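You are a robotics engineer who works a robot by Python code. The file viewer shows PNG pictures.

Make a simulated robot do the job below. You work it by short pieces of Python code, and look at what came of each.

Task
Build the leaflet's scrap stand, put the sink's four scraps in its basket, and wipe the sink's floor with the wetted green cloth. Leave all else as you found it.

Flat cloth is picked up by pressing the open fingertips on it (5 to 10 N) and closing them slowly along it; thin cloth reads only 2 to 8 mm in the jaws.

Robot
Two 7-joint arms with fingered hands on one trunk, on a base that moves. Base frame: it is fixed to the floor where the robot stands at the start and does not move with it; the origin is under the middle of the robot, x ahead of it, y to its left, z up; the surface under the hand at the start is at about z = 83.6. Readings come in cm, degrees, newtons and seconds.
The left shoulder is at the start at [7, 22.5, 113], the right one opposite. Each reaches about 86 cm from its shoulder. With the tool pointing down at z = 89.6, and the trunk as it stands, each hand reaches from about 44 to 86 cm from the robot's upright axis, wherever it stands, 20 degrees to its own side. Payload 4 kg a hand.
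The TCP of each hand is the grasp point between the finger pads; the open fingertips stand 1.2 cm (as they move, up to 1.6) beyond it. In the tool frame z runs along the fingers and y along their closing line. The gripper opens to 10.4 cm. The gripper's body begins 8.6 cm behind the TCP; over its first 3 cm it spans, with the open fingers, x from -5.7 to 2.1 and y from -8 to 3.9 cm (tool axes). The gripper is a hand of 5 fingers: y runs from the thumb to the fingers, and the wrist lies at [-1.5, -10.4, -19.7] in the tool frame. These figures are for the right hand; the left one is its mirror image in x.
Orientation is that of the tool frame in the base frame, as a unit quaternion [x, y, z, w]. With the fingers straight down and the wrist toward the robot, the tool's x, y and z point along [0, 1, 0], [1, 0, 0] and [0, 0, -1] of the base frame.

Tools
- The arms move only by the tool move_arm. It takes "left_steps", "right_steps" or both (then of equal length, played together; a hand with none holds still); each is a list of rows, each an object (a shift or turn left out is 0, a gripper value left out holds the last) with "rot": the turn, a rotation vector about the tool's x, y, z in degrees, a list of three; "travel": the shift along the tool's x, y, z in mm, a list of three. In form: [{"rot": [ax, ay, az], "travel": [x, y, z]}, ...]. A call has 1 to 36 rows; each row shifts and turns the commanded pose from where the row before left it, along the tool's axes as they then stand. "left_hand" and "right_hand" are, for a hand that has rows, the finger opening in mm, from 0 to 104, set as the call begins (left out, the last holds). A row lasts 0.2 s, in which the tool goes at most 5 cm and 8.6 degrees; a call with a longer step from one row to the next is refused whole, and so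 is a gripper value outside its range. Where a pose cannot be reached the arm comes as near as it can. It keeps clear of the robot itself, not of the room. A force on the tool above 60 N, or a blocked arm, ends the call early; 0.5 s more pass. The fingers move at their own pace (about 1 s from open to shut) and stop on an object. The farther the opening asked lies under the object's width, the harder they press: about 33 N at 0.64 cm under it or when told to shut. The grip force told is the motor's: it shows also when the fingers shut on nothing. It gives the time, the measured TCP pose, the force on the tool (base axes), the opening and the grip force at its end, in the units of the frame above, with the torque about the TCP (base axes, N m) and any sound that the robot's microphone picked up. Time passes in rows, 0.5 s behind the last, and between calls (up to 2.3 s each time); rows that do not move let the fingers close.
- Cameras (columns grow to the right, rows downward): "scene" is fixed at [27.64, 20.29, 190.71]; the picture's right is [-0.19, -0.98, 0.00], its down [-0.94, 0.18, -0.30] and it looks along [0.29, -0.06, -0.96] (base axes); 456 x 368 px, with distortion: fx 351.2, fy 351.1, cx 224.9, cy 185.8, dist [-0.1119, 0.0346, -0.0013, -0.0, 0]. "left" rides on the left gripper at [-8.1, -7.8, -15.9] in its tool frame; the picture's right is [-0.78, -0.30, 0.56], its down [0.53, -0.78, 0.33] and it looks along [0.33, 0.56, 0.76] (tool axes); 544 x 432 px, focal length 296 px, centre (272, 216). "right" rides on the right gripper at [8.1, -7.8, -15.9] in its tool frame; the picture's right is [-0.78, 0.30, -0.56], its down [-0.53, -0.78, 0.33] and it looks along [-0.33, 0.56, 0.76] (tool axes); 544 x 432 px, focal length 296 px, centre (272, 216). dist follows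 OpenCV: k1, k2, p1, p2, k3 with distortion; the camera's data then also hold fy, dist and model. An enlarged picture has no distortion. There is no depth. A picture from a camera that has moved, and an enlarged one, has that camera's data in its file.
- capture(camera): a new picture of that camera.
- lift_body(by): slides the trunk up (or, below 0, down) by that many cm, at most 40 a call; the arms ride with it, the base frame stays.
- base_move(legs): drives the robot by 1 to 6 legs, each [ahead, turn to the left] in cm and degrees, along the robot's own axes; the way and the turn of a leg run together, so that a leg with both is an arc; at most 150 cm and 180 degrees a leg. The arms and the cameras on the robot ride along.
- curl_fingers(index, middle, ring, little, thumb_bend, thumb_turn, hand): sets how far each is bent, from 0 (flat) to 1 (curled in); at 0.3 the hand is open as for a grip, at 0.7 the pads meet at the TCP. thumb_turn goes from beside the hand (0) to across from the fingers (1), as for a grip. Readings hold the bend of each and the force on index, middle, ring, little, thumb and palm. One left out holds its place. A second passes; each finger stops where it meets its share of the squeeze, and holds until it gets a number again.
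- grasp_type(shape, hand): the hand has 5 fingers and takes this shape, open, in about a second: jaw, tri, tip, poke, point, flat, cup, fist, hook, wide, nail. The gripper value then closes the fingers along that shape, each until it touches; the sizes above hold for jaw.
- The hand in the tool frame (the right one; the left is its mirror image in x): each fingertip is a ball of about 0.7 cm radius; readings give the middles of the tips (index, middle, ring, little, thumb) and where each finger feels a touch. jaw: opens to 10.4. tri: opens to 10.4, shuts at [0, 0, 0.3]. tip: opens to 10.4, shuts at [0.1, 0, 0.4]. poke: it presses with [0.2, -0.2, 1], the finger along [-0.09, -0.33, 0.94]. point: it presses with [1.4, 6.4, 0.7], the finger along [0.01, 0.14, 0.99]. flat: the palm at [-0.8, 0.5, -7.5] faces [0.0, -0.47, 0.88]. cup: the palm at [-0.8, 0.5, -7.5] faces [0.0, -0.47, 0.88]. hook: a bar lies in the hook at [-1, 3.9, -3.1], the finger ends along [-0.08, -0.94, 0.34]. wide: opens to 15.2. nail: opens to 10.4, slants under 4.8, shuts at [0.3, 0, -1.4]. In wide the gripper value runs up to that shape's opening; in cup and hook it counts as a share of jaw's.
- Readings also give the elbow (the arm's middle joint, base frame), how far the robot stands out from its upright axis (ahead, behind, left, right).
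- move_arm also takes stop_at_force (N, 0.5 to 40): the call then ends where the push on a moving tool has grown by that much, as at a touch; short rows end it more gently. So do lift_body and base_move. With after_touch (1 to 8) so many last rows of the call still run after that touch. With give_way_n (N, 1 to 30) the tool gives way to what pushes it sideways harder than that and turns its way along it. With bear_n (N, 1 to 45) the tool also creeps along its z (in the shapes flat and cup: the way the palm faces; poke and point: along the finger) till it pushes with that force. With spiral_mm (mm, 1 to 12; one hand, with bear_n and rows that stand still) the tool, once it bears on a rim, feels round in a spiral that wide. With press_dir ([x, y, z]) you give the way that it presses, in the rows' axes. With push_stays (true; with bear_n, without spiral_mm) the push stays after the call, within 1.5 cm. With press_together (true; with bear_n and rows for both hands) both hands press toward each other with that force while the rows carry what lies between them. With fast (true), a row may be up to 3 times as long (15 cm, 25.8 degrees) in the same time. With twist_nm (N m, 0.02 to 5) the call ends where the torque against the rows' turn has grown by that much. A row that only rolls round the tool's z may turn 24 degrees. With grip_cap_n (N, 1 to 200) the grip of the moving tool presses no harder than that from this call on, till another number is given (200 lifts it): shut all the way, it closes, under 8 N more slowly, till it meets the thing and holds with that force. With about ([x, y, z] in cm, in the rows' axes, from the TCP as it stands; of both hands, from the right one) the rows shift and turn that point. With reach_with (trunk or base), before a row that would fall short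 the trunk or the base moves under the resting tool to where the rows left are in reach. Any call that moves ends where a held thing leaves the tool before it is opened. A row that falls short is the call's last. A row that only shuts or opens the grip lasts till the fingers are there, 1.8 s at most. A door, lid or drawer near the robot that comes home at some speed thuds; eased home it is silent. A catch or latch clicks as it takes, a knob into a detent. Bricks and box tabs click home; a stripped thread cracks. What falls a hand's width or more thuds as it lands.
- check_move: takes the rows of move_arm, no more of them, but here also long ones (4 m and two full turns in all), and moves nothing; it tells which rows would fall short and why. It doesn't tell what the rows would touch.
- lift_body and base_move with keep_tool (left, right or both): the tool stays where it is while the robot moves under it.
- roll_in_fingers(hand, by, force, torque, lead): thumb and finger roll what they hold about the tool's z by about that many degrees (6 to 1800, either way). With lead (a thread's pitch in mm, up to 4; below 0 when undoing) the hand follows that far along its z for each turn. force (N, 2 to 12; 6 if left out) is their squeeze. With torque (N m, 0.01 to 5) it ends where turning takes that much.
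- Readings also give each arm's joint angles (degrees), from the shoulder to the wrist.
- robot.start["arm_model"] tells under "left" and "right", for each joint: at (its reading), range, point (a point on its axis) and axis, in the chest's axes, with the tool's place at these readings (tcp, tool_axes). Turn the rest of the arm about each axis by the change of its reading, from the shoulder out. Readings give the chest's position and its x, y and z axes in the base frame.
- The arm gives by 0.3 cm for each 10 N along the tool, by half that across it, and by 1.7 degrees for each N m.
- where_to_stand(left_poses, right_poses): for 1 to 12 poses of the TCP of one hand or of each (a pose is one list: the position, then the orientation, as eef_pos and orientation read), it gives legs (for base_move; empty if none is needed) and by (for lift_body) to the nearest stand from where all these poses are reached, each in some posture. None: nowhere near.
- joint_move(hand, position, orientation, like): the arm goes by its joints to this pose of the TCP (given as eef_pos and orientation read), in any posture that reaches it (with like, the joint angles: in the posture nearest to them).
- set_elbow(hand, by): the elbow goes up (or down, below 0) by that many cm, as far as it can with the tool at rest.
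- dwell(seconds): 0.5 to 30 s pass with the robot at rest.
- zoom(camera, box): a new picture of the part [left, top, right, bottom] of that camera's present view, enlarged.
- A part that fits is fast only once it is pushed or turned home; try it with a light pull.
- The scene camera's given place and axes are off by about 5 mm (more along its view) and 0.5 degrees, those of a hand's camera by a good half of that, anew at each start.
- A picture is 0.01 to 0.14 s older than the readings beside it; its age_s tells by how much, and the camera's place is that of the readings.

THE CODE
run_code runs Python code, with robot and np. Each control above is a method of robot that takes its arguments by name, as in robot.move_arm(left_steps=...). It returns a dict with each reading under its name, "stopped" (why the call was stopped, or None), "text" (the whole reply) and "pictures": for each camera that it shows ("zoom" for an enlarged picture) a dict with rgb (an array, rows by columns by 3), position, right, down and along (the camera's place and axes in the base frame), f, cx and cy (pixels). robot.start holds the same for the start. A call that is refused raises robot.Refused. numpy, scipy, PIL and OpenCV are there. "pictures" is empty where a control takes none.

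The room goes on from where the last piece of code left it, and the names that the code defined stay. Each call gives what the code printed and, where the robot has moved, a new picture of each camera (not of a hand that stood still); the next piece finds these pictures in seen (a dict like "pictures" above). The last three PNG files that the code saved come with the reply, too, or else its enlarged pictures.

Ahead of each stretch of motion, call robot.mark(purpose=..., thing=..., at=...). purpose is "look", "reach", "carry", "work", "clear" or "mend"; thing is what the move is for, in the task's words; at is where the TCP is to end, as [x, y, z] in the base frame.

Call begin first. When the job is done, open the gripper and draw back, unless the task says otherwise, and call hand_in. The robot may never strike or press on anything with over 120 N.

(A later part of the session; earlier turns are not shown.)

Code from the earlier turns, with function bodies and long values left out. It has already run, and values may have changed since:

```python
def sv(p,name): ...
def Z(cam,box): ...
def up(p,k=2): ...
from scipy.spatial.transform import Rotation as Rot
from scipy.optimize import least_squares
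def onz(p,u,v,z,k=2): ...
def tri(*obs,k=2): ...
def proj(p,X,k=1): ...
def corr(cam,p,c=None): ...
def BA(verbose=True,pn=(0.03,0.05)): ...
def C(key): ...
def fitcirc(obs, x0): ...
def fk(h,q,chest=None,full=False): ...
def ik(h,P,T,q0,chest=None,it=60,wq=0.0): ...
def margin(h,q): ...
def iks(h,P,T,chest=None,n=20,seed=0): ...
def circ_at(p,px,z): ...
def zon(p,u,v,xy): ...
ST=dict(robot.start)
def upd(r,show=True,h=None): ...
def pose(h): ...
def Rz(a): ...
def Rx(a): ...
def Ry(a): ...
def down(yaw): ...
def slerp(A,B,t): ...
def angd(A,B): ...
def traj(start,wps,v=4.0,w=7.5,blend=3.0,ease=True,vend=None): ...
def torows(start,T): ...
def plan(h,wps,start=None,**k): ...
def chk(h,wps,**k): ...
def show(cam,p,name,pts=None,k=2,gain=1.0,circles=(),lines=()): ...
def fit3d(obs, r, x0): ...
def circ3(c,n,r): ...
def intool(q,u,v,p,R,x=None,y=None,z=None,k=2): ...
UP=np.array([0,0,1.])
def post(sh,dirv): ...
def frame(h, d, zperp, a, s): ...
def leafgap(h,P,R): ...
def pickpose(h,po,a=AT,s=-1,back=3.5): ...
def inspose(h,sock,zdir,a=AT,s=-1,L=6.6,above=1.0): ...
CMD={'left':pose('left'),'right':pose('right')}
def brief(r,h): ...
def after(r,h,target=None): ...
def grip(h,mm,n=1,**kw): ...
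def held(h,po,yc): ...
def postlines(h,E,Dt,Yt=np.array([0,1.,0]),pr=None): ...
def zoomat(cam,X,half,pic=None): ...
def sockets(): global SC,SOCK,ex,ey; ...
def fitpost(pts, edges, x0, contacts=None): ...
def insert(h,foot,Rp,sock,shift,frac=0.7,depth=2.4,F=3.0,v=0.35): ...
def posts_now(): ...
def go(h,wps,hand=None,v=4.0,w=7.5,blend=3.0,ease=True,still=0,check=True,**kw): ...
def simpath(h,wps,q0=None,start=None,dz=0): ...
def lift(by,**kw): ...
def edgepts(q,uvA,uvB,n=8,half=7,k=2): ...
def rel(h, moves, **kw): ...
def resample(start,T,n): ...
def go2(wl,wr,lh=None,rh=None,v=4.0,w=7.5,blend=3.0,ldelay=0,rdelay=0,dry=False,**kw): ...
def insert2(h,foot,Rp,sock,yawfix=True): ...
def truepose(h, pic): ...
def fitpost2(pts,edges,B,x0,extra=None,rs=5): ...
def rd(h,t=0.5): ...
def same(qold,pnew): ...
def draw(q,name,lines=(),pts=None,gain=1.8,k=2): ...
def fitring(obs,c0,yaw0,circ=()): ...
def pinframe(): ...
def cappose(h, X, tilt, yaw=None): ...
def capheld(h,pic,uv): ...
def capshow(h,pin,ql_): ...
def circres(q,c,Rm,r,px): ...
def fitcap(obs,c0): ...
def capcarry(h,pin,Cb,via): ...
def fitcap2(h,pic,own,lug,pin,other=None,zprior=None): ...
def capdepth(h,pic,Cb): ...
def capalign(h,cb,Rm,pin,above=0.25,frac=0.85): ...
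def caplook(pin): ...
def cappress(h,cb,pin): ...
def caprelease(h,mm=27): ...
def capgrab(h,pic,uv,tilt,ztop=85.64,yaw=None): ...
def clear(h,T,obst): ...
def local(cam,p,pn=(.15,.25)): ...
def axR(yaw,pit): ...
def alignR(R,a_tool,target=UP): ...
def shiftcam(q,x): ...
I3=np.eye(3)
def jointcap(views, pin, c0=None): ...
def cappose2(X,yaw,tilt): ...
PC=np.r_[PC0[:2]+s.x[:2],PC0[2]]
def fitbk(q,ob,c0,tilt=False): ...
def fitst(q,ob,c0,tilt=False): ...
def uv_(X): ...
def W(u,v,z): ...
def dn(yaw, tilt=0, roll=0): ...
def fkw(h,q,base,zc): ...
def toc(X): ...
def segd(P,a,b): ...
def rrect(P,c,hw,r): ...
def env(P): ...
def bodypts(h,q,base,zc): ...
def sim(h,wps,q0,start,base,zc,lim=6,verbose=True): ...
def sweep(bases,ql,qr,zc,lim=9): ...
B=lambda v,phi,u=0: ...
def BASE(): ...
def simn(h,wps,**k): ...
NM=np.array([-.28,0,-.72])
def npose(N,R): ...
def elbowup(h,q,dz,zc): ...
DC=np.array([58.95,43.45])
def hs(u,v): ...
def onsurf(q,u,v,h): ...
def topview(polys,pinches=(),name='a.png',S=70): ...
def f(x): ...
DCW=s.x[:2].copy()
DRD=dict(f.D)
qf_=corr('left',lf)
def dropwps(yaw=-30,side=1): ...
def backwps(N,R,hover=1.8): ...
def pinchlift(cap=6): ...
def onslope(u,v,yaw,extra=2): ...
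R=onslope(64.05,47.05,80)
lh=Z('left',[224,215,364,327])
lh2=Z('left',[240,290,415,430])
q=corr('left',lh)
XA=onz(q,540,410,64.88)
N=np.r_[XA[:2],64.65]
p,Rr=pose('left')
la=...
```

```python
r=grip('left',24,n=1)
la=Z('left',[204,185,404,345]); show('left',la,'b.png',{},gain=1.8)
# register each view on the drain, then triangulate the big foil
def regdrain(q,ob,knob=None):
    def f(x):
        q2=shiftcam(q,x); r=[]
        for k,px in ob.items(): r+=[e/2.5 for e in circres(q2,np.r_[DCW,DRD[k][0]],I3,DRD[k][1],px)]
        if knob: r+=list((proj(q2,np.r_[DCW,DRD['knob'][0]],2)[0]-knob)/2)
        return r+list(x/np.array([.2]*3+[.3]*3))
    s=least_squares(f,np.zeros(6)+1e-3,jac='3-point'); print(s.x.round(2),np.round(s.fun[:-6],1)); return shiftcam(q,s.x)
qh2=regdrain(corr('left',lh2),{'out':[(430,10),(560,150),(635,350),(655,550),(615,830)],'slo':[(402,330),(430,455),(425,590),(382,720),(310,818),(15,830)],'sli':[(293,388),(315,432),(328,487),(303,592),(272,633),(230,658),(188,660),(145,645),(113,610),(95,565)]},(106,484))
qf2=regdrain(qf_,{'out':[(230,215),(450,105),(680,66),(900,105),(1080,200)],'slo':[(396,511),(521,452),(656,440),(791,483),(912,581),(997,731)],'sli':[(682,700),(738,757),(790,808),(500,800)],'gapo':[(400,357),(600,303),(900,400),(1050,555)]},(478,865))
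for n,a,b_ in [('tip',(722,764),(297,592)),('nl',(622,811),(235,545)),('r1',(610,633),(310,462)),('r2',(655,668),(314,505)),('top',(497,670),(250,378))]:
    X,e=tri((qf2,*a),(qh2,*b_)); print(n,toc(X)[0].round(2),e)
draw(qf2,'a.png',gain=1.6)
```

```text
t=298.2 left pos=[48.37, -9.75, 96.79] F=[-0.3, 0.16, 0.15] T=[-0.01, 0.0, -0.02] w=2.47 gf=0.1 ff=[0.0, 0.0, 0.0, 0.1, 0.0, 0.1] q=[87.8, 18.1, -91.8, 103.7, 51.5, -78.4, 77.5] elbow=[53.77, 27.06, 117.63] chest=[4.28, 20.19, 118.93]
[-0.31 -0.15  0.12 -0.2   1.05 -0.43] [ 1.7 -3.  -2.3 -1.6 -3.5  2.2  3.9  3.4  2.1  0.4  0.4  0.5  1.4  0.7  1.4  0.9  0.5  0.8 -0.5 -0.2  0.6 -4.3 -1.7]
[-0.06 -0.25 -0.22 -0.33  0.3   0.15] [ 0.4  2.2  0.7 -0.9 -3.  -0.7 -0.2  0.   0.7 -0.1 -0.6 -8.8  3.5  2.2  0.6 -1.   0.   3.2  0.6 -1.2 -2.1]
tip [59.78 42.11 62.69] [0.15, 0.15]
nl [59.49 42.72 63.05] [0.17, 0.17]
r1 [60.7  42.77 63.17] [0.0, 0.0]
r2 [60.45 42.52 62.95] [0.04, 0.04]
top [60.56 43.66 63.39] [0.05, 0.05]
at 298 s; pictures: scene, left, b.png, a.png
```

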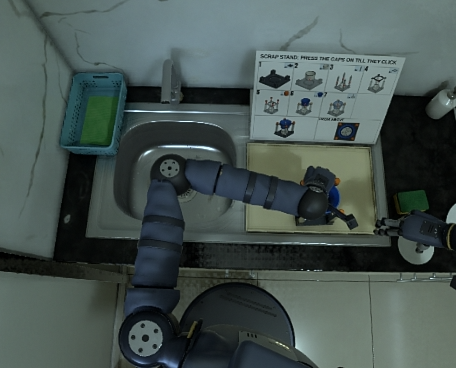

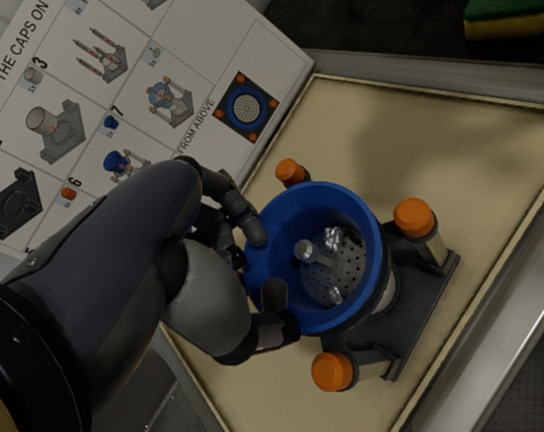

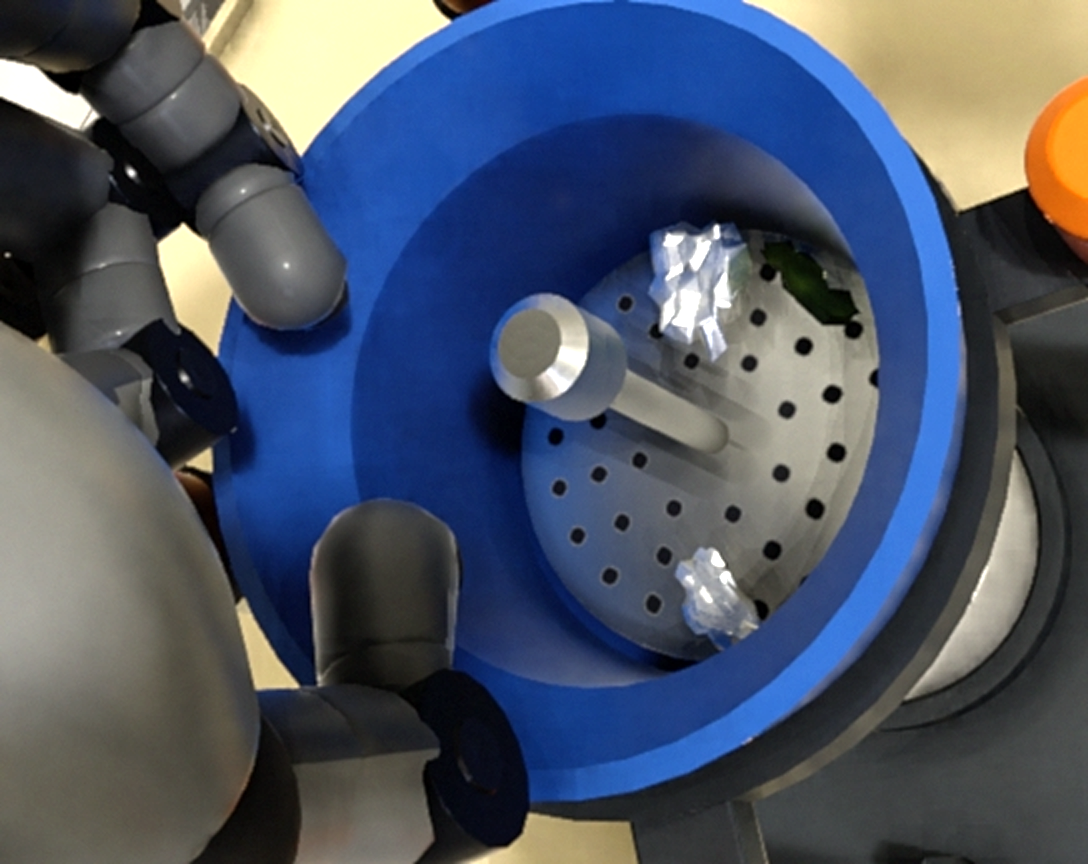

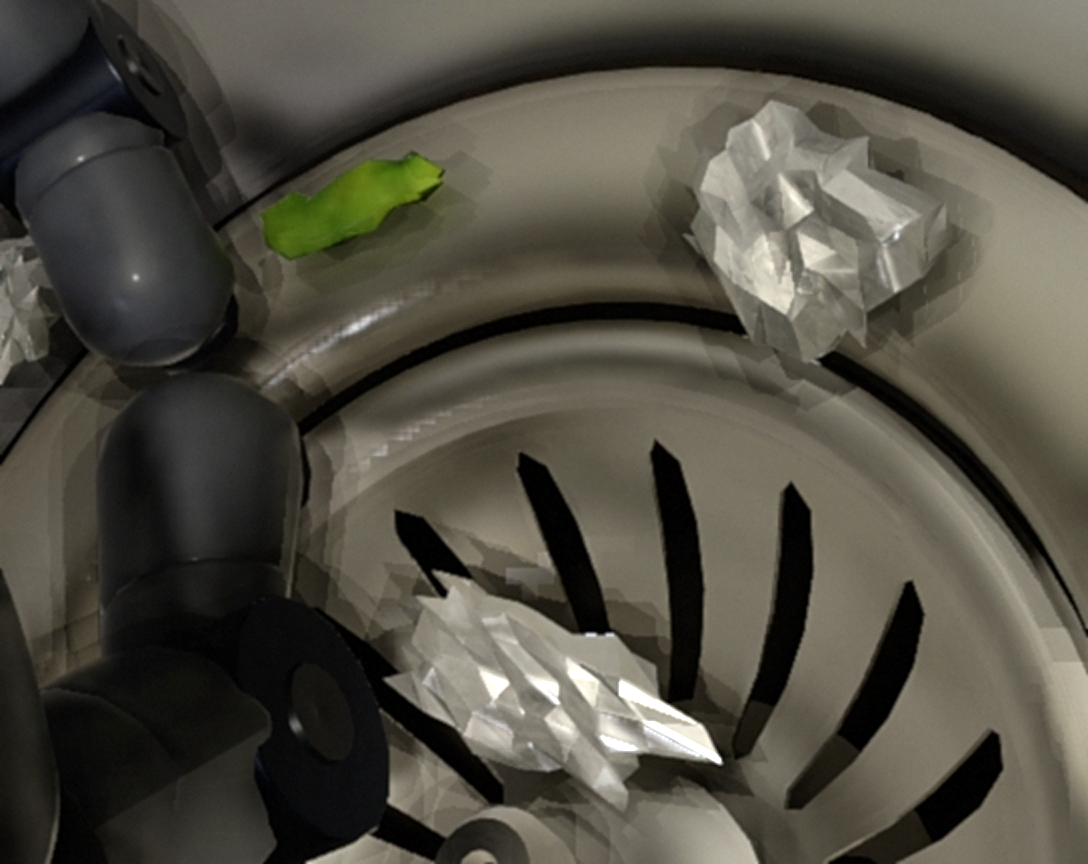

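```python
TM=np.array([-.05,0,.33])
def tpose(T,R): return np.array(T)-R@TM,R
T=W(60.6,43.6,63.35)
for yaw,tl in ((-55,5),(-55,10),(-62,8),(-50,8),(120,-8)):
    R=dn(yaw,tl); print(yaw,tl); w=backwps(T,R,3)[:-1]+[tpose(T+[0,0,2.5],R),tpose(T,R)]; simn('left',w,lim=4)
PO={'B':toc(np.array([onz(qf2,u,v,z) for u,v,z in [(385,680,63.1),(438,571,63.3),(610,633,63.1),(655,668,62.95),(722,764,62.7),(622,811,62.9),(510,768,63.0)]]))[:,:2],'knob':np.array([DC+.42*np.array([np.cos(t),np.sin(t)]) for t in np.linspace(0,6.3,16)])}
topview(PO,[(60.55,43.6,-55,1.6)],'a.png')
```

```text
-55 5
  end [ 37.  56. -76.  60. 141. -24. -86.] lim {} err 0.0 elbow [ 33.  61. 103.] {'stand': (3.3, 'pipI'), 'wallL': (3.9, 'elbow'), 'rim': (3.2, 'fore')}
-55 10
  end [ 32.  55. -70.  58. 152. -26. -98.] lim {} err 0.01 elbow [ 32.  61. 102.] {'stand': (3.3, 'pipI'), 'wallL': (3.5, 'elbow'), 'rim': (1.5, 'fore')}
-62 8
  end [  37.   54.  -76.   54.  151.  -33. -101.] lim {} err 0.0 elbow [ 33.  60. 102.] {'stand': (3.3, 'pipI'), 'wallL': (3.8, 'elbow'), 'rim': (2.3, 'fore')}
-50 8
  end [ 31.  56. -69.  62. 142. -20. -86.] lim {} err 0.01 elbow [ 31.  62. 102.] {'stand': (3.3, 'pipI'), 'wallL': (3.5, 'elbow'), 'rim': (1.7, 'fore')}
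120 -8
  end [ 54.  32. -88.  44.  67. -83. 157.] lim {6: 11, 7: 10} err 0.0 elbow [ 40.  48. 102.] {'stand': (3.3, 'pipI'), 'rim': (3.4, 'cam')}
at 298 s; pictures: a.png
```

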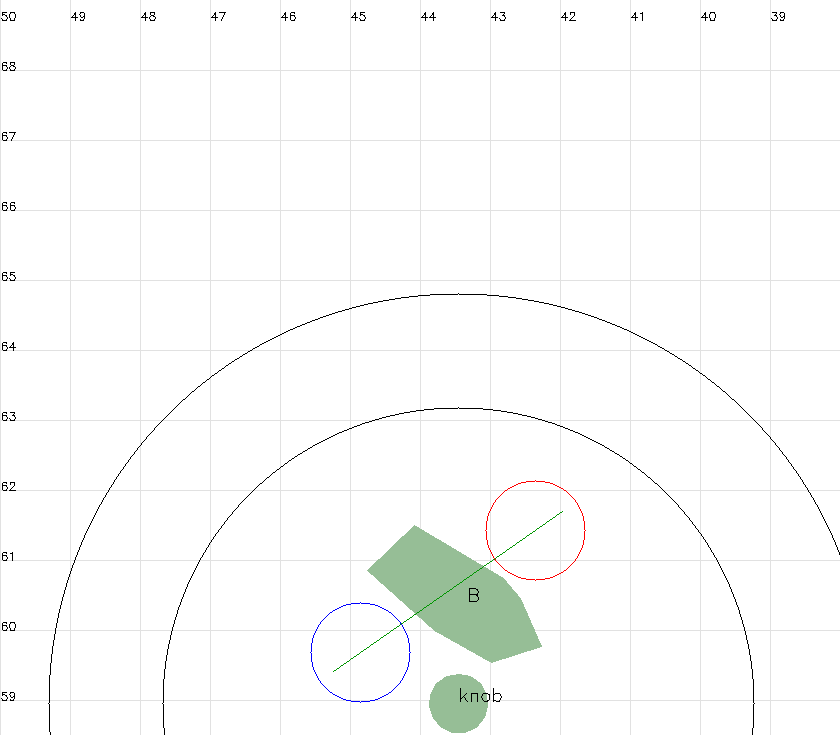

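```python
R=dn(-48,7); T=W(60.55,43.6,63.4); CMD['left']=pose('left')
robot.mark(purpose='reach',thing='scrap',at=list(tpose(T,R)[0]))
r=go('left',backwps(T,R)[:2]+[(W(59.5,42,84),slerp(pose('left')[1],R,.8))],v=4.4,blend=5)
r=robot.grasp_type(shape='tip',hand='left'); upd(r,False); CMD['left']=pose('left')
r=go('left',[tpose(T+[0,0,9],R),tpose(T+[0,0,2.4],R)],hand=17,v=3,blend=3)
p,Rr=pose('left'); print('T',toc(p+Rr@TM),ST['left_fingertips'])
li=Z('left',[224,215,364,327]); show('left',li,'a.png',{'T':p+Rr@TM,'B':W(60.55,43.6,63.1),'k':np.r_[DCW,64.22]},gain=2.0,lines=[circ3(np.r_[DCW,63.73],UP,4.2)])
```

```text
t=301.8 left pos=[67.2, 27.16, 84.08] F=[0.4, -0.1, -0.2] T=[-0.01, 0.03, 0.01] w=2.47 gf=0.1 ff=[0.0, 0.0, 0.0, 0.1, 0.0, 0.0] q=[71.8, 79.6, -99.0, 101.9, 85.5, -22.1, -6.4] elbow=[44.48, 59.95, 116.13] chest=[4.29, 20.21, 118.9]
  err [-0.3  -0.18  0.08] 0.18 rows 13
t=305.0 left pos=[69.21, 28.78, 66.1] F=[0.1, -0.5, -0.9] T=[0.02, 0.0, -0.01] w=1.74 gf=0.0 ff=[0.1, 0.0, 0.0, 0.0, 0.0, 0.0] q=[33.5, 59.7, -71.8, 68.3, 135.0, -17.1, -74.5] elbow=[44.57, 54.51, 104.38] chest=[4.32, 20.22, 119.27]
  err [ 0.29  0.06 -0.03] 0.34 rows 8
T [[60.82 43.73 65.77]] [[-0.11, 1.13, 0.31], [0.91, -0.43, -4.84], [2.53, -0.71, -5.65], [3.57, -0.95, -6.21], [-0.02, -1.39, 0.33]]
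at 305 s; pictures: scene, left, a.png
```

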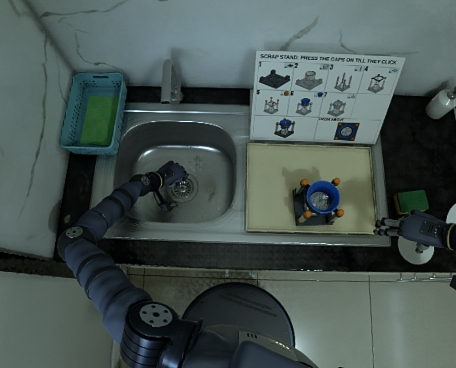

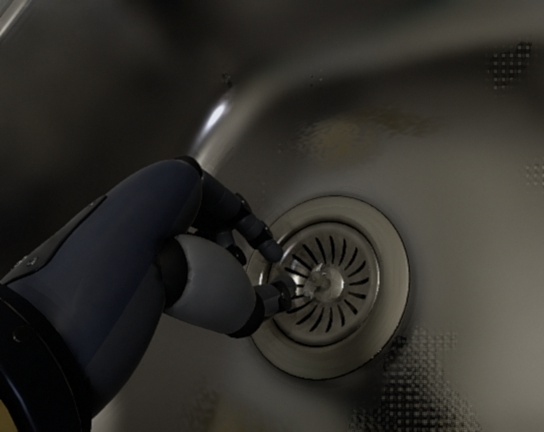

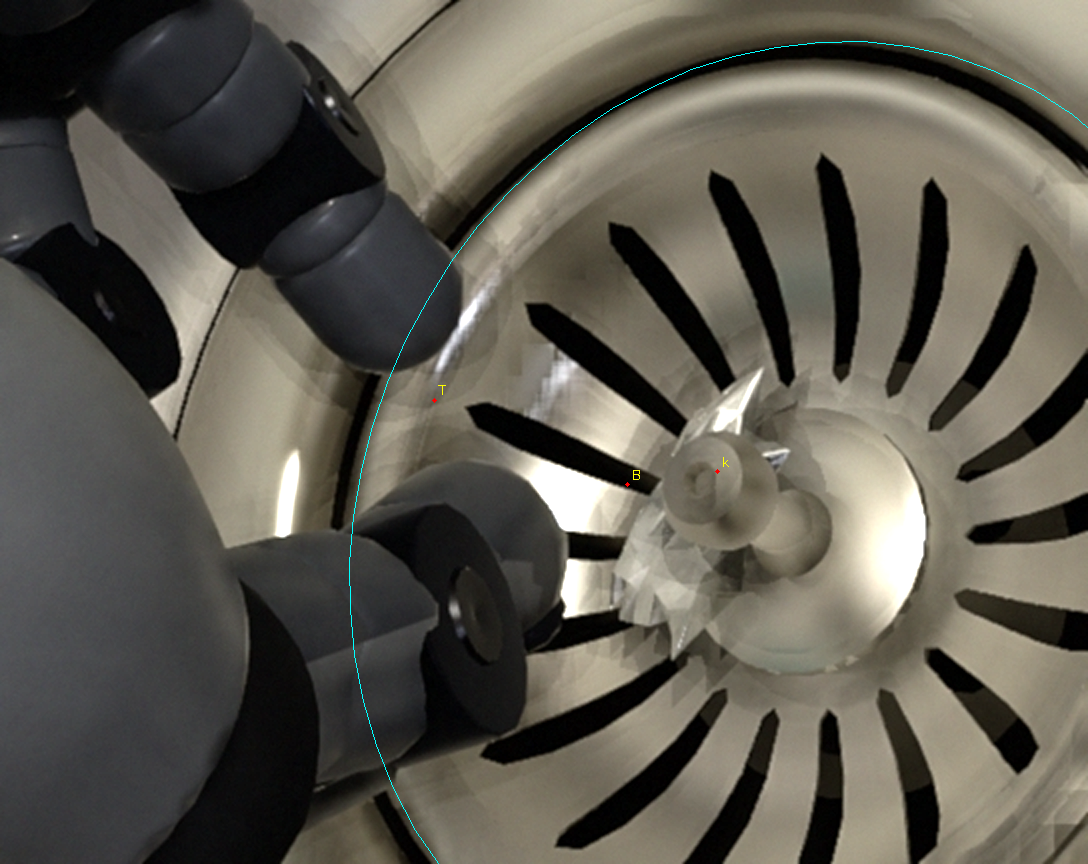

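```python
qi=regdrain(corr('left',li),{'gapo':[(335,500),(370,375),(470,225),(640,90),(830,42),(1000,80)],'slo':[(467,407),(526,304),(611,223),(712,171),(822,153),(932,178),(1028,245),(482,755),(556,846),(1020,772)],'sli':[(790,387),(840,381),(890,397),(931,430),(959,479),(968,537),(956,595),(927,650),(882,689),(829,710),(774,710),(724,690)],'dome':[(926,520),(890,440),(900,620),(820,672),(760,665)]},(702,480))
for n,a,b_ in [('tip',(763,368),(297,592)),('nl',(790,452),(235,545))]:
    X,e=tri((qi,*a),(qh2,*b_)); print(n,toc(X)[0].round(2),e)
sS4=Z('scene',[165,166,195,191]); show('scene',sS4,'a.png',{},gain=2.0)
li2=Z('left',[290,255,350,303]); draw(same(qi,li2),'b.png',gain=2.2)
```

```text
[ 0.04 -0.05 -0.04 -0.06  0.36 -0.14] [-0.3 -0.4  2.7  1.3 -1.4 -3.1 -0.5 -0.7 -0.4 -0.5 -1.  -0.4  0.  -0.4 -1.3  0.7  1.1  0.4  0.9  0.7  0.4  0.1  0.6  0.   0.4  0.5  0.5 -0.   2.
  1.4  0.7  0.8  1.7 -3.7 -3.1]
tip [59.74 42.04 62.48] [0.02, 0.02]
nl [59.25 42.74 62.41] [0.01, 0.01]
at 305 s; pictures: a.png, b.png
```

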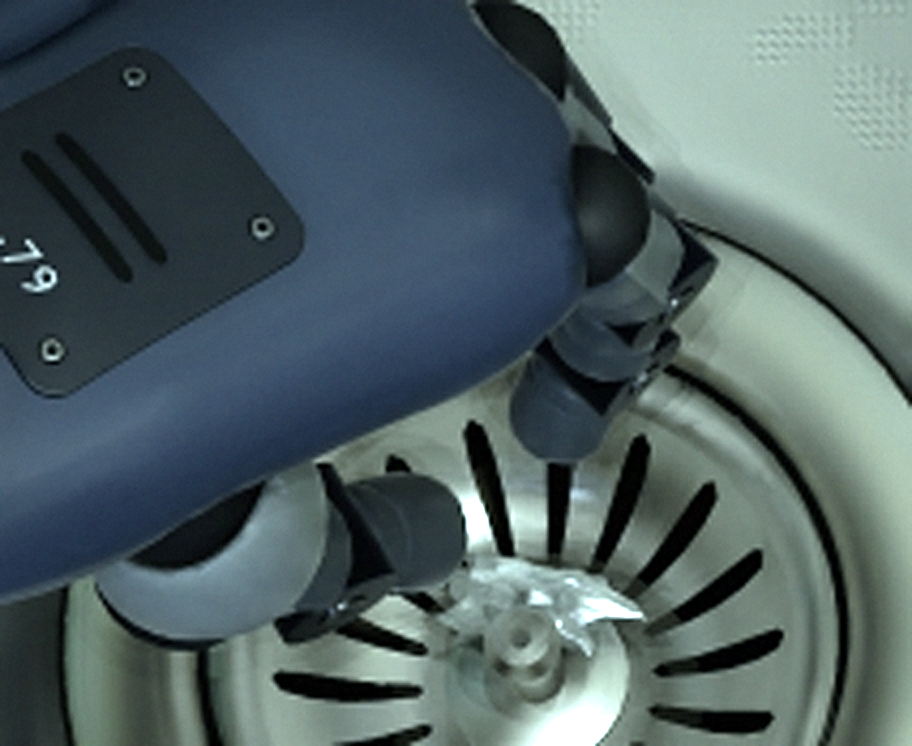

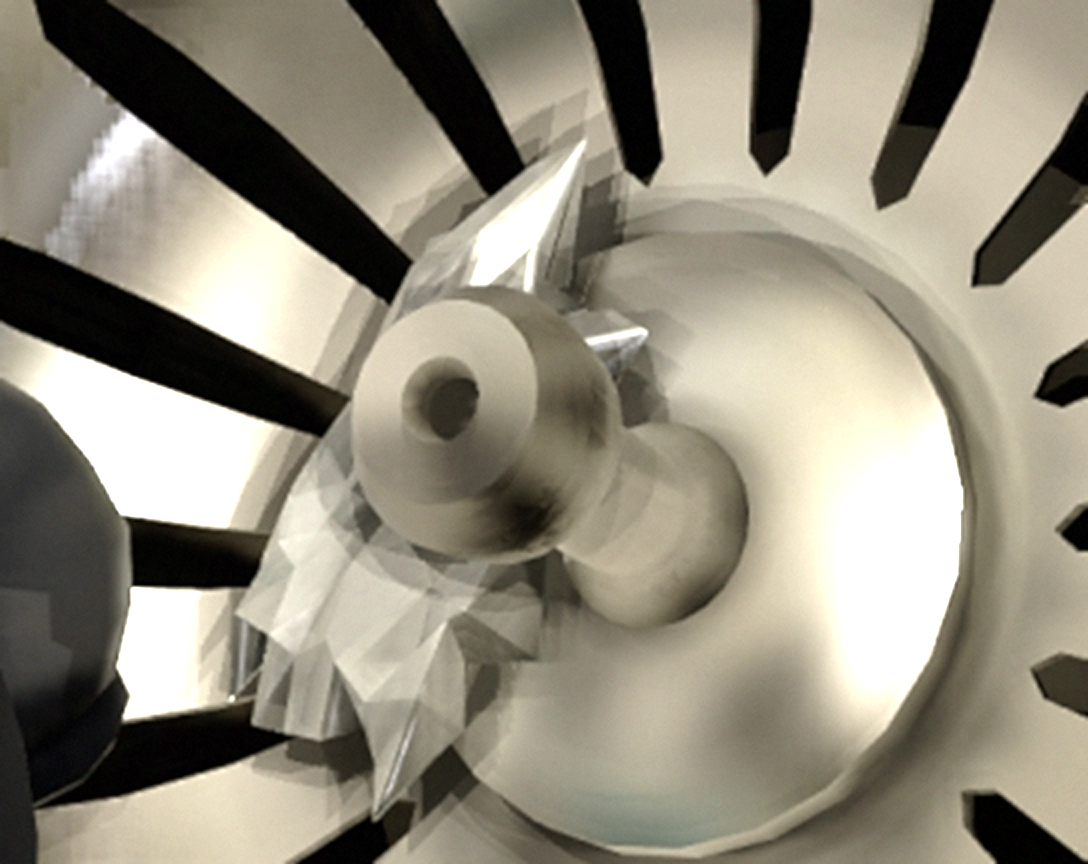

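```python
q=corr('left',li); XK=onz(q,702,480,64.22); print(toc(XK))
R=dn(-55,0); T=np.r_[XK[:2],63.8]; CMD['left']=pose('left')
w=[tpose(T+[0,0,1.8],R),tpose(T+[0,0,1.0],R),tpose(T,R)]; simn('left',w,lim=4)
robot.mark(purpose='mend',thing='drain strainer',at=list(tpose(T,R)[0]))
r=go('left',w,hand=26,v=.5,w=3,blend=.5,stop_at_force=2.0)
p,Rr=pose('left'); print('T',toc(p+Rr@TM),ST['left_fingertips'])
la=Z('left',[224,215,334,303]); show('left',la,'a.png',{'top':p+Rr@(TM-[0,0,.42])},gain=2.2)
```

```text
[[59.07 43.53 64.22]]
  end [ 40.  58. -82.  66. 128. -22. -69.] lim {} err 0.0 elbow [ 33.  62. 105.] {'rim': (3.7, 'cam')}
t=307.2 left pos=[67.49, 29.06, 64.14] F=[0.4, -0.1, 0.5] T=[0.0, -0.03, -0.02] w=2.48 gf=0.1 ff=[0.0, 0.0, 0.0, 0.0, 0.1, 0.0] q=[40.5, 57.7, -81.8, 65.9, 126.0, -21.6, -67.5] elbow=[46.26, 52.83, 104.73] chest=[4.32, 20.22, 119.27]
  err [0.01 0.11 0.01] 0.39 rows 9
T [[59.05 43.64 63.81]] [[-0.01, 2.03, 0.42], [0.93, -0.41, -4.71], [2.53, -0.71, -5.65], [3.6, -0.8, -6.24], [0.01, -2.11, 0.38]]
at 307 s; pictures: scene, left, a.png
```

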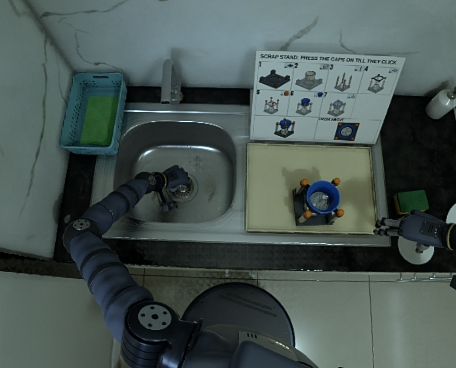

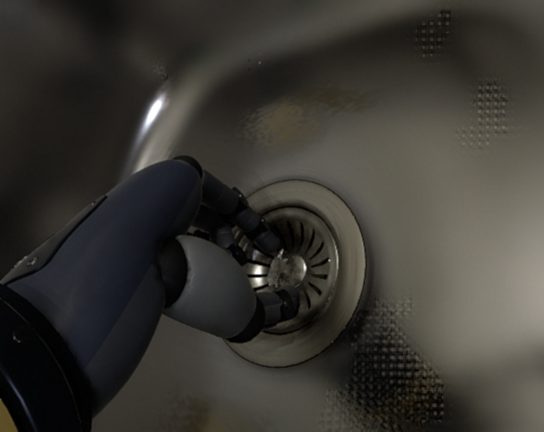

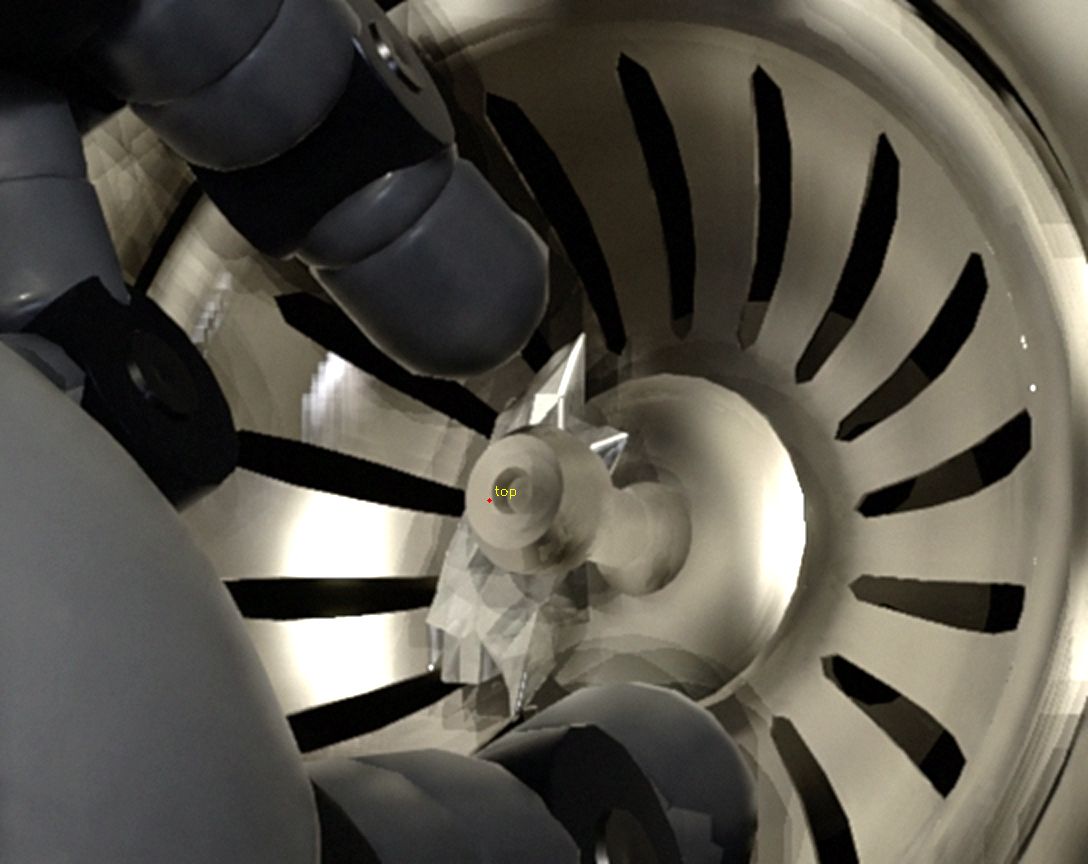

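```python
pl=robot.capture(camera='left')['pictures']['left']
show('left',pl,'a.png',gain=1.3)
q=Z('left',[204,195,354,315])
sv(q['rgb'],'b.png')
ps=robot.capture(camera='scene')['pictures']['scene']
show('scene',ps,'c.png')
```

```text
at 307 s; pictures: a.png, b.png, c.png
```

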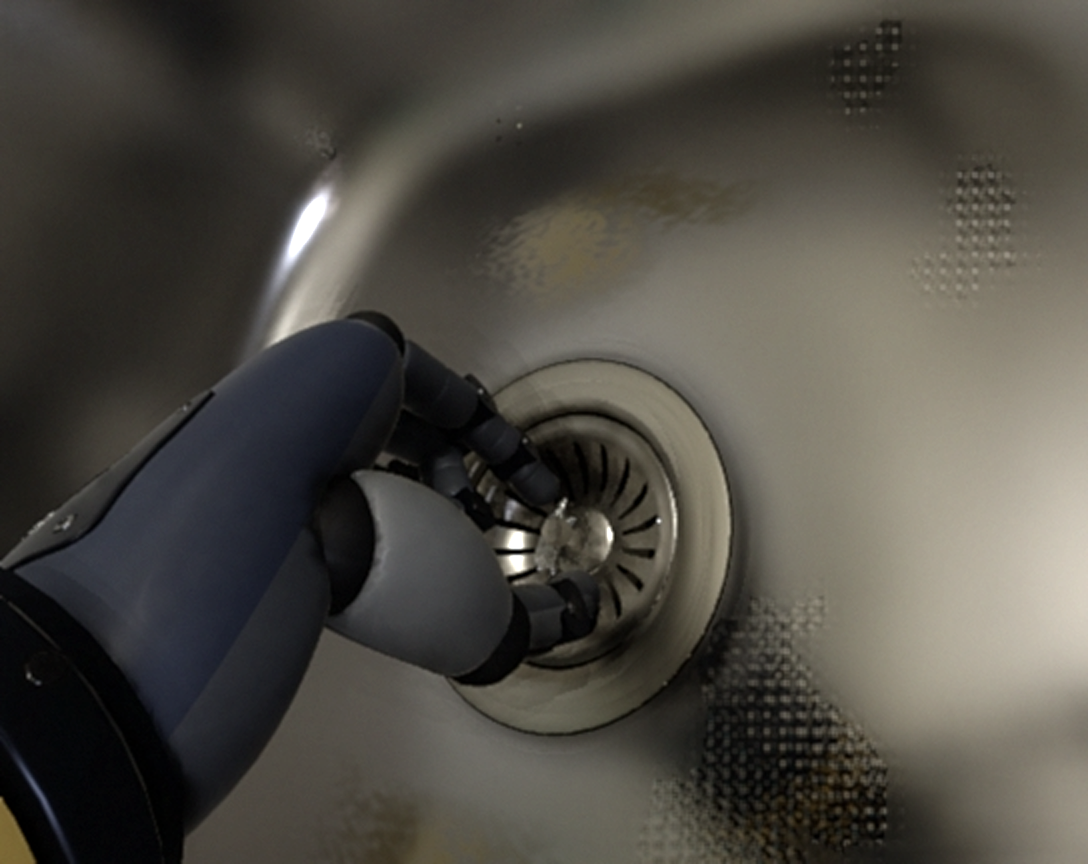

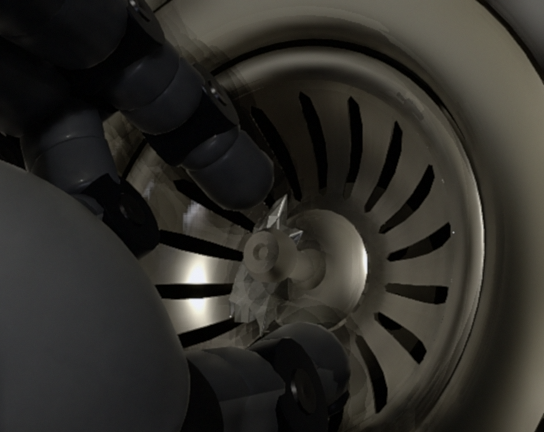

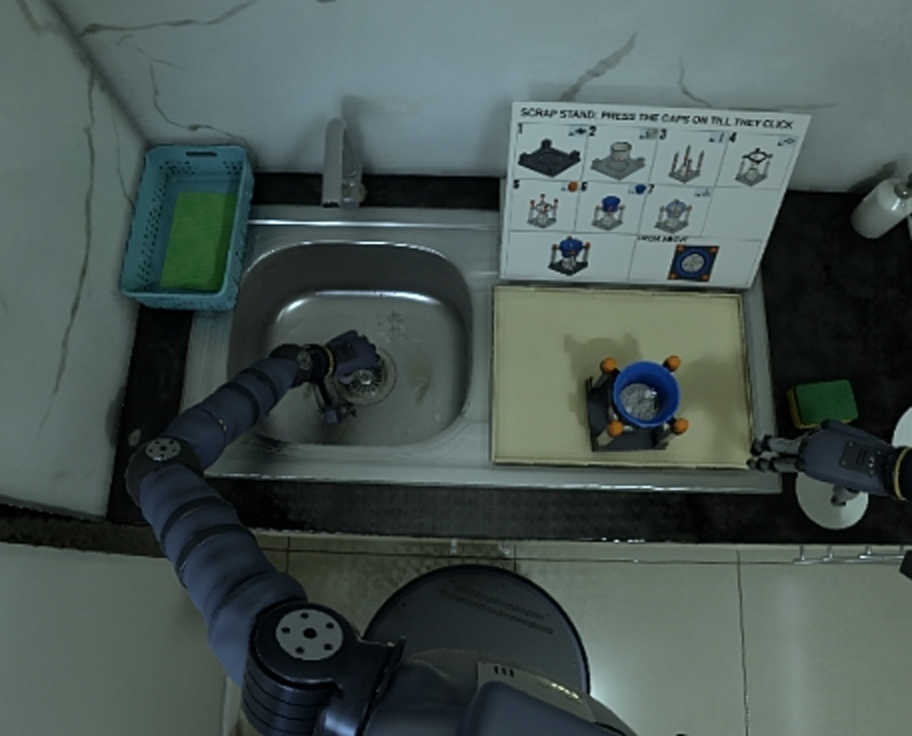

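```python
CMD['left']=pose('left')
robot.mark(purpose='mend',thing='drain strainer with the foil scrap in it',at=[float(x) for x in CMD['left'][0]])
r=robot.move_arm(left_steps=[{'travel':[-1.0,0,0]}]+[{'travel':[0,0,0]}]*4,left_hand=0,grip_cap_n=10)
upd(r,False); brief(r,'left')
q=Z('left',[224,215,334,303]); sv(np.clip(up(q,2)*1.6,0,255).astype(np.uint8),'b.png')
```

```text
t=308.7 left pos=[67.57, 28.88, 64.1] F=[-0.07, 0.08, 0.08] T=[0.01, -0.01, -0.02] w=0.59 gf=10.4 ff=[9.0, 0.0, 0.0, 0.0, 8.9, 0.0] q=[40.6, 57.8, -82.0, 66.2, 125.8, -21.3, -67.2] elbow=[46.26, 52.83, 104.73] chest=[4.33, 20.21, 119.27]
  tips [[-0.14, 0.83, 0.42], [0.95, -0.37, -5.01], [2.49, -0.79, -5.96], [3.49, -0.76, -6.49], [-0.02, -1.04, 0.28]] touch [[-0.12, 0.55, 0.31], None, None, None, [0.0, -0.42, 0.25]]
at 309 s; pictures: scene, left, b.png
```

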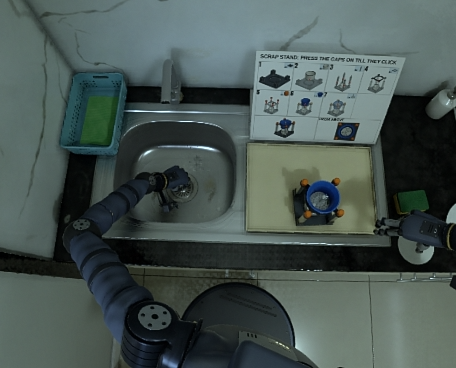

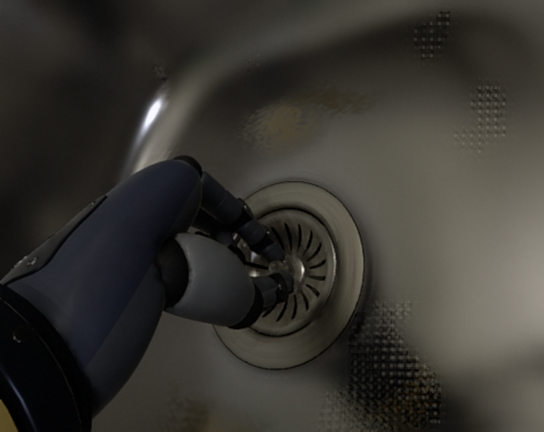

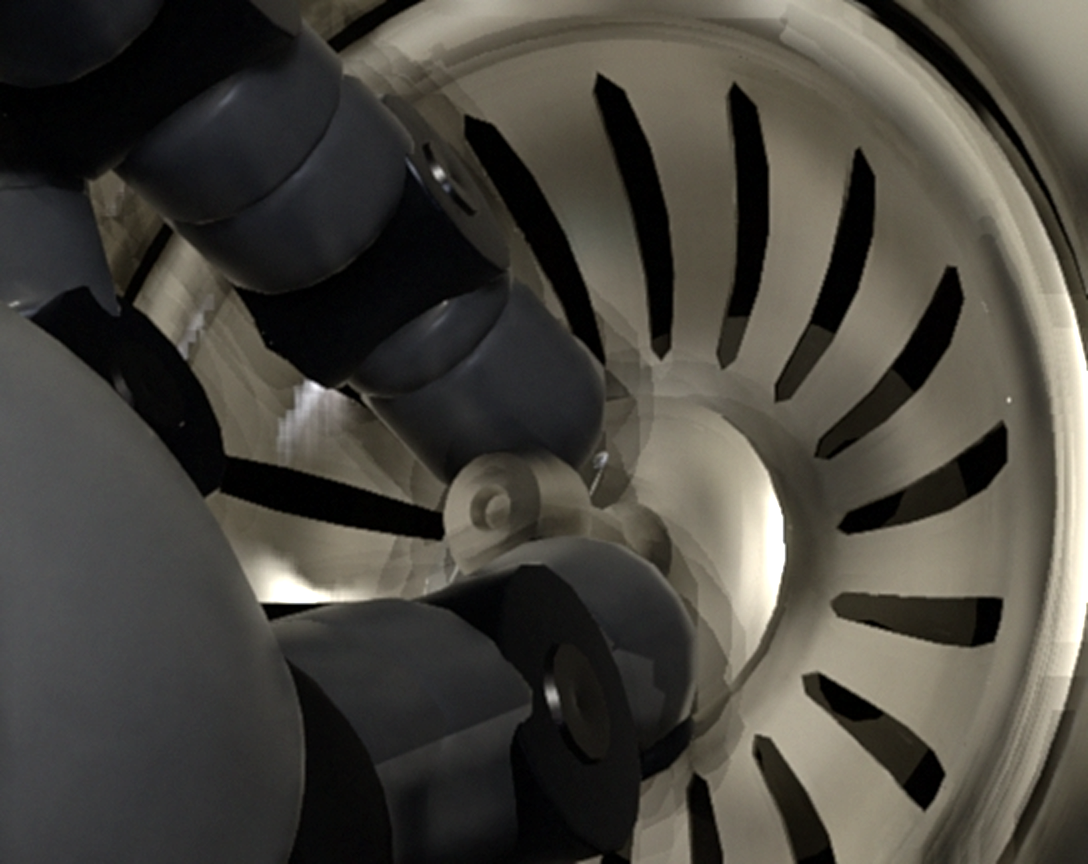

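```python
KP0=pose('left'); CMD['left']=pose('left')
robot.mark(purpose='mend',thing='drain strainer with the foil scrap in it',at=[float(x) for x in KP0[0]+[0,0,1.2]])
r=rel('left',[[0,0,.2]]*3+[[0,0,.3]]*2+[[0,0,0]]*2,stop_at_force=4)
q=Z('left',[224,215,334,303]); sv(np.clip(up(q,2)*1.6,0,255).astype(np.uint8),'b.png')
```

```text
t=310.2 left pos=[67.47, 28.93, 65.33] F=[-0.11, 0.09, 0.03] T=[0.03, 0.0, 0.03] w=0.55 gf=10.1 ff=[8.8, 0.0, 0.1, 0.0, 8.9, 0.1] q=[42.3, 59.4, -83.5, 68.7, 124.0, -21.0, -64.2] elbow=[46.28, 53.4, 105.89] chest=[4.33, 20.21, 119.27]
  tips [[-0.14, 0.83, 0.42], [0.87, -0.19, -5.73], [2.46, -0.35, -6.59], [3.71, -0.49, -7.02], [-0.02, -1.04, 0.28]] touch [[-0.15, 0.49, 0.39], None, None, None, [-0.02, -0.5, 0.33]]
at 310 s; pictures: scene, left, b.png
```

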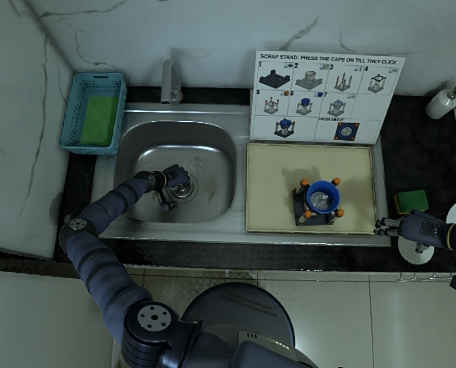

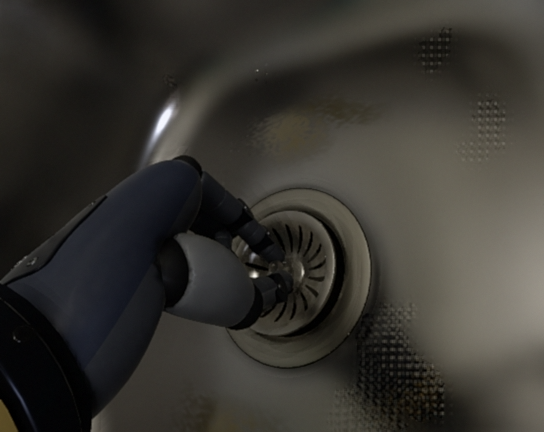

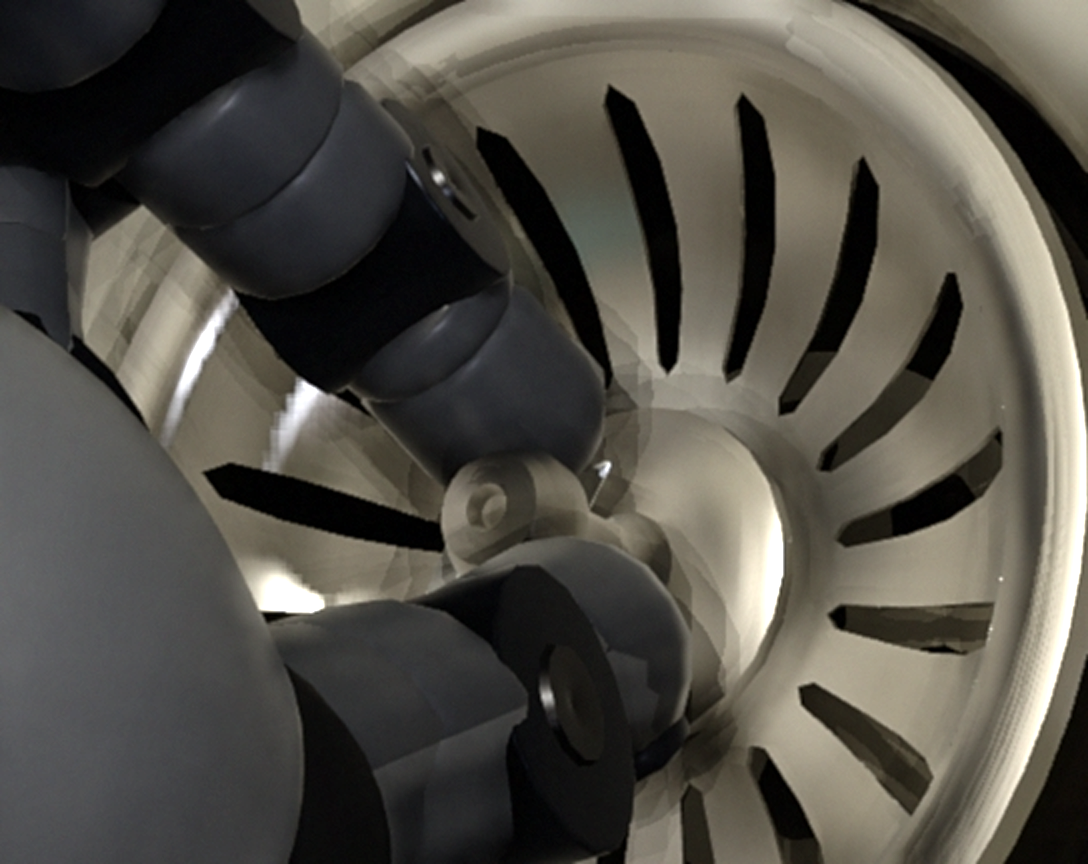

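```python
LT=np.array([4.0,-0.05,0.5])
def pourpose(yaw,th,z,off=(0.3,0.8)):
    R=dn(yaw,0,0); y=R[:,1]; R1=Rot.from_rotvec(y*np.radians(th)).as_matrix()@R
    if R1[2,0]>0: R1=Rot.from_rotvec(-y*np.radians(th)).as_matrix()@R
    fwd=np.cross(y,UP)  # azimuth yaw-90
    L=np.r_[PC[:2],z]+off[0]*fwd+off[1]*y
    return L-R1@LT,R1
def carrywps(yaw):
    p,R0=pose('left'); c=toc(p)[0]; Re=pourpose(yaw,15,104)[1]
    return [(p+[0,0,8],R0),(W(c[0]-2,c[1]-3,92),slerp(R0,Re,.3)),(W(55,21,106),slerp(R0,Re,.7)),pourpose(yaw,15,104.5)]
for yaw in (-30,-10,10,25):
    print(yaw, np.round(toc(pourpose(yaw,95,100.5)[1].T),2).tolist())
    wp=carrywps(yaw); q=simn('left',wp)
    b,zc=BASE()
    q=sim('left',[pourpose(yaw,th,z) for th,z in((45,101.5),(70,100.3),(95,100.3),(115,102))],q,None,b,zc)
```

```text
-30 [[-0.04, -0.08, -1.0], [0.87, -0.5, 0.0], [-0.5, -0.86, 0.09]]
  end [ 94.  16. -86. 101.  63. -72.  82.] lim {} err 0.01 elbow [ 46.  37. 122.] {'rim': (3.9, 'cam'), 'wallL': (3.4, 'elbow')}
  end [ 23.  16. -32.  92. 133. -30.   8.] lim {} err 0.01 elbow [29. 44. 90.] {'stand': (-0.5, 'mcpL'), 'rim': (1.6, 'elbow')}
-10 [[-0.02, -0.09, -1.0], [0.98, -0.17, 0.0], [-0.17, -0.98, 0.09]]
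  end [ 94.  10. -85.  98.  57. -85. 101.] lim {} err 0.0 elbow [ 45.  34. 122.] {'rim': (3.9, 'cam'), 'wallL': (3.1, 'elbow')}
  end [ 15.  17. -36. 105. -17.   5. 146.] lim {} err 0.0 elbow [25. 45. 89.] {'stand': (-0.5, 'mcpL'), 'rim': (1.1, 'elbow')}
10 [[0.02, -0.09, -1.0], [0.98, 0.17, 0.0], [0.17, -0.98, 0.09]]
  end [ 94.   4. -85.  92.  55. -98. 116.] lim {} err 0.0 elbow [ 45.  31. 122.] {'rim': (3.9, 'cam'), 'wallL': (2.9, 'elbow')}
  end [  0.  -2. -28. 110. -70.  -4. 172.] lim {7: 0} err 0.01 elbow [14. 37. 86.] {'stand': (-0.5, 'mcpL'), 'rim': (1.9, 'elbow')}
25 [[0.04, -0.08, -1.0], [0.91, 0.42, 0.0], [0.42, -0.9, 0.09]]
  end [  93.   -0.  -84.   86.   54. -107.  126.] lim {6: 8} err 0.0 elbow [ 44.  28. 121.] {'rim': (3.9, 'cam'), 'wallL': (2.8, 'elbow')}
  end [-13. -20. -22. 111. -94.  -4. 172.] lim {2: 2, 6: 9, 7: 0} err 4.19 elbow [ 5. 30. 89.] {'stand': (-1.0, 'mcpL'), 'rim': (1.4, 'elbow')}
at 310 s; pictures: none, as the robot has not moved
```

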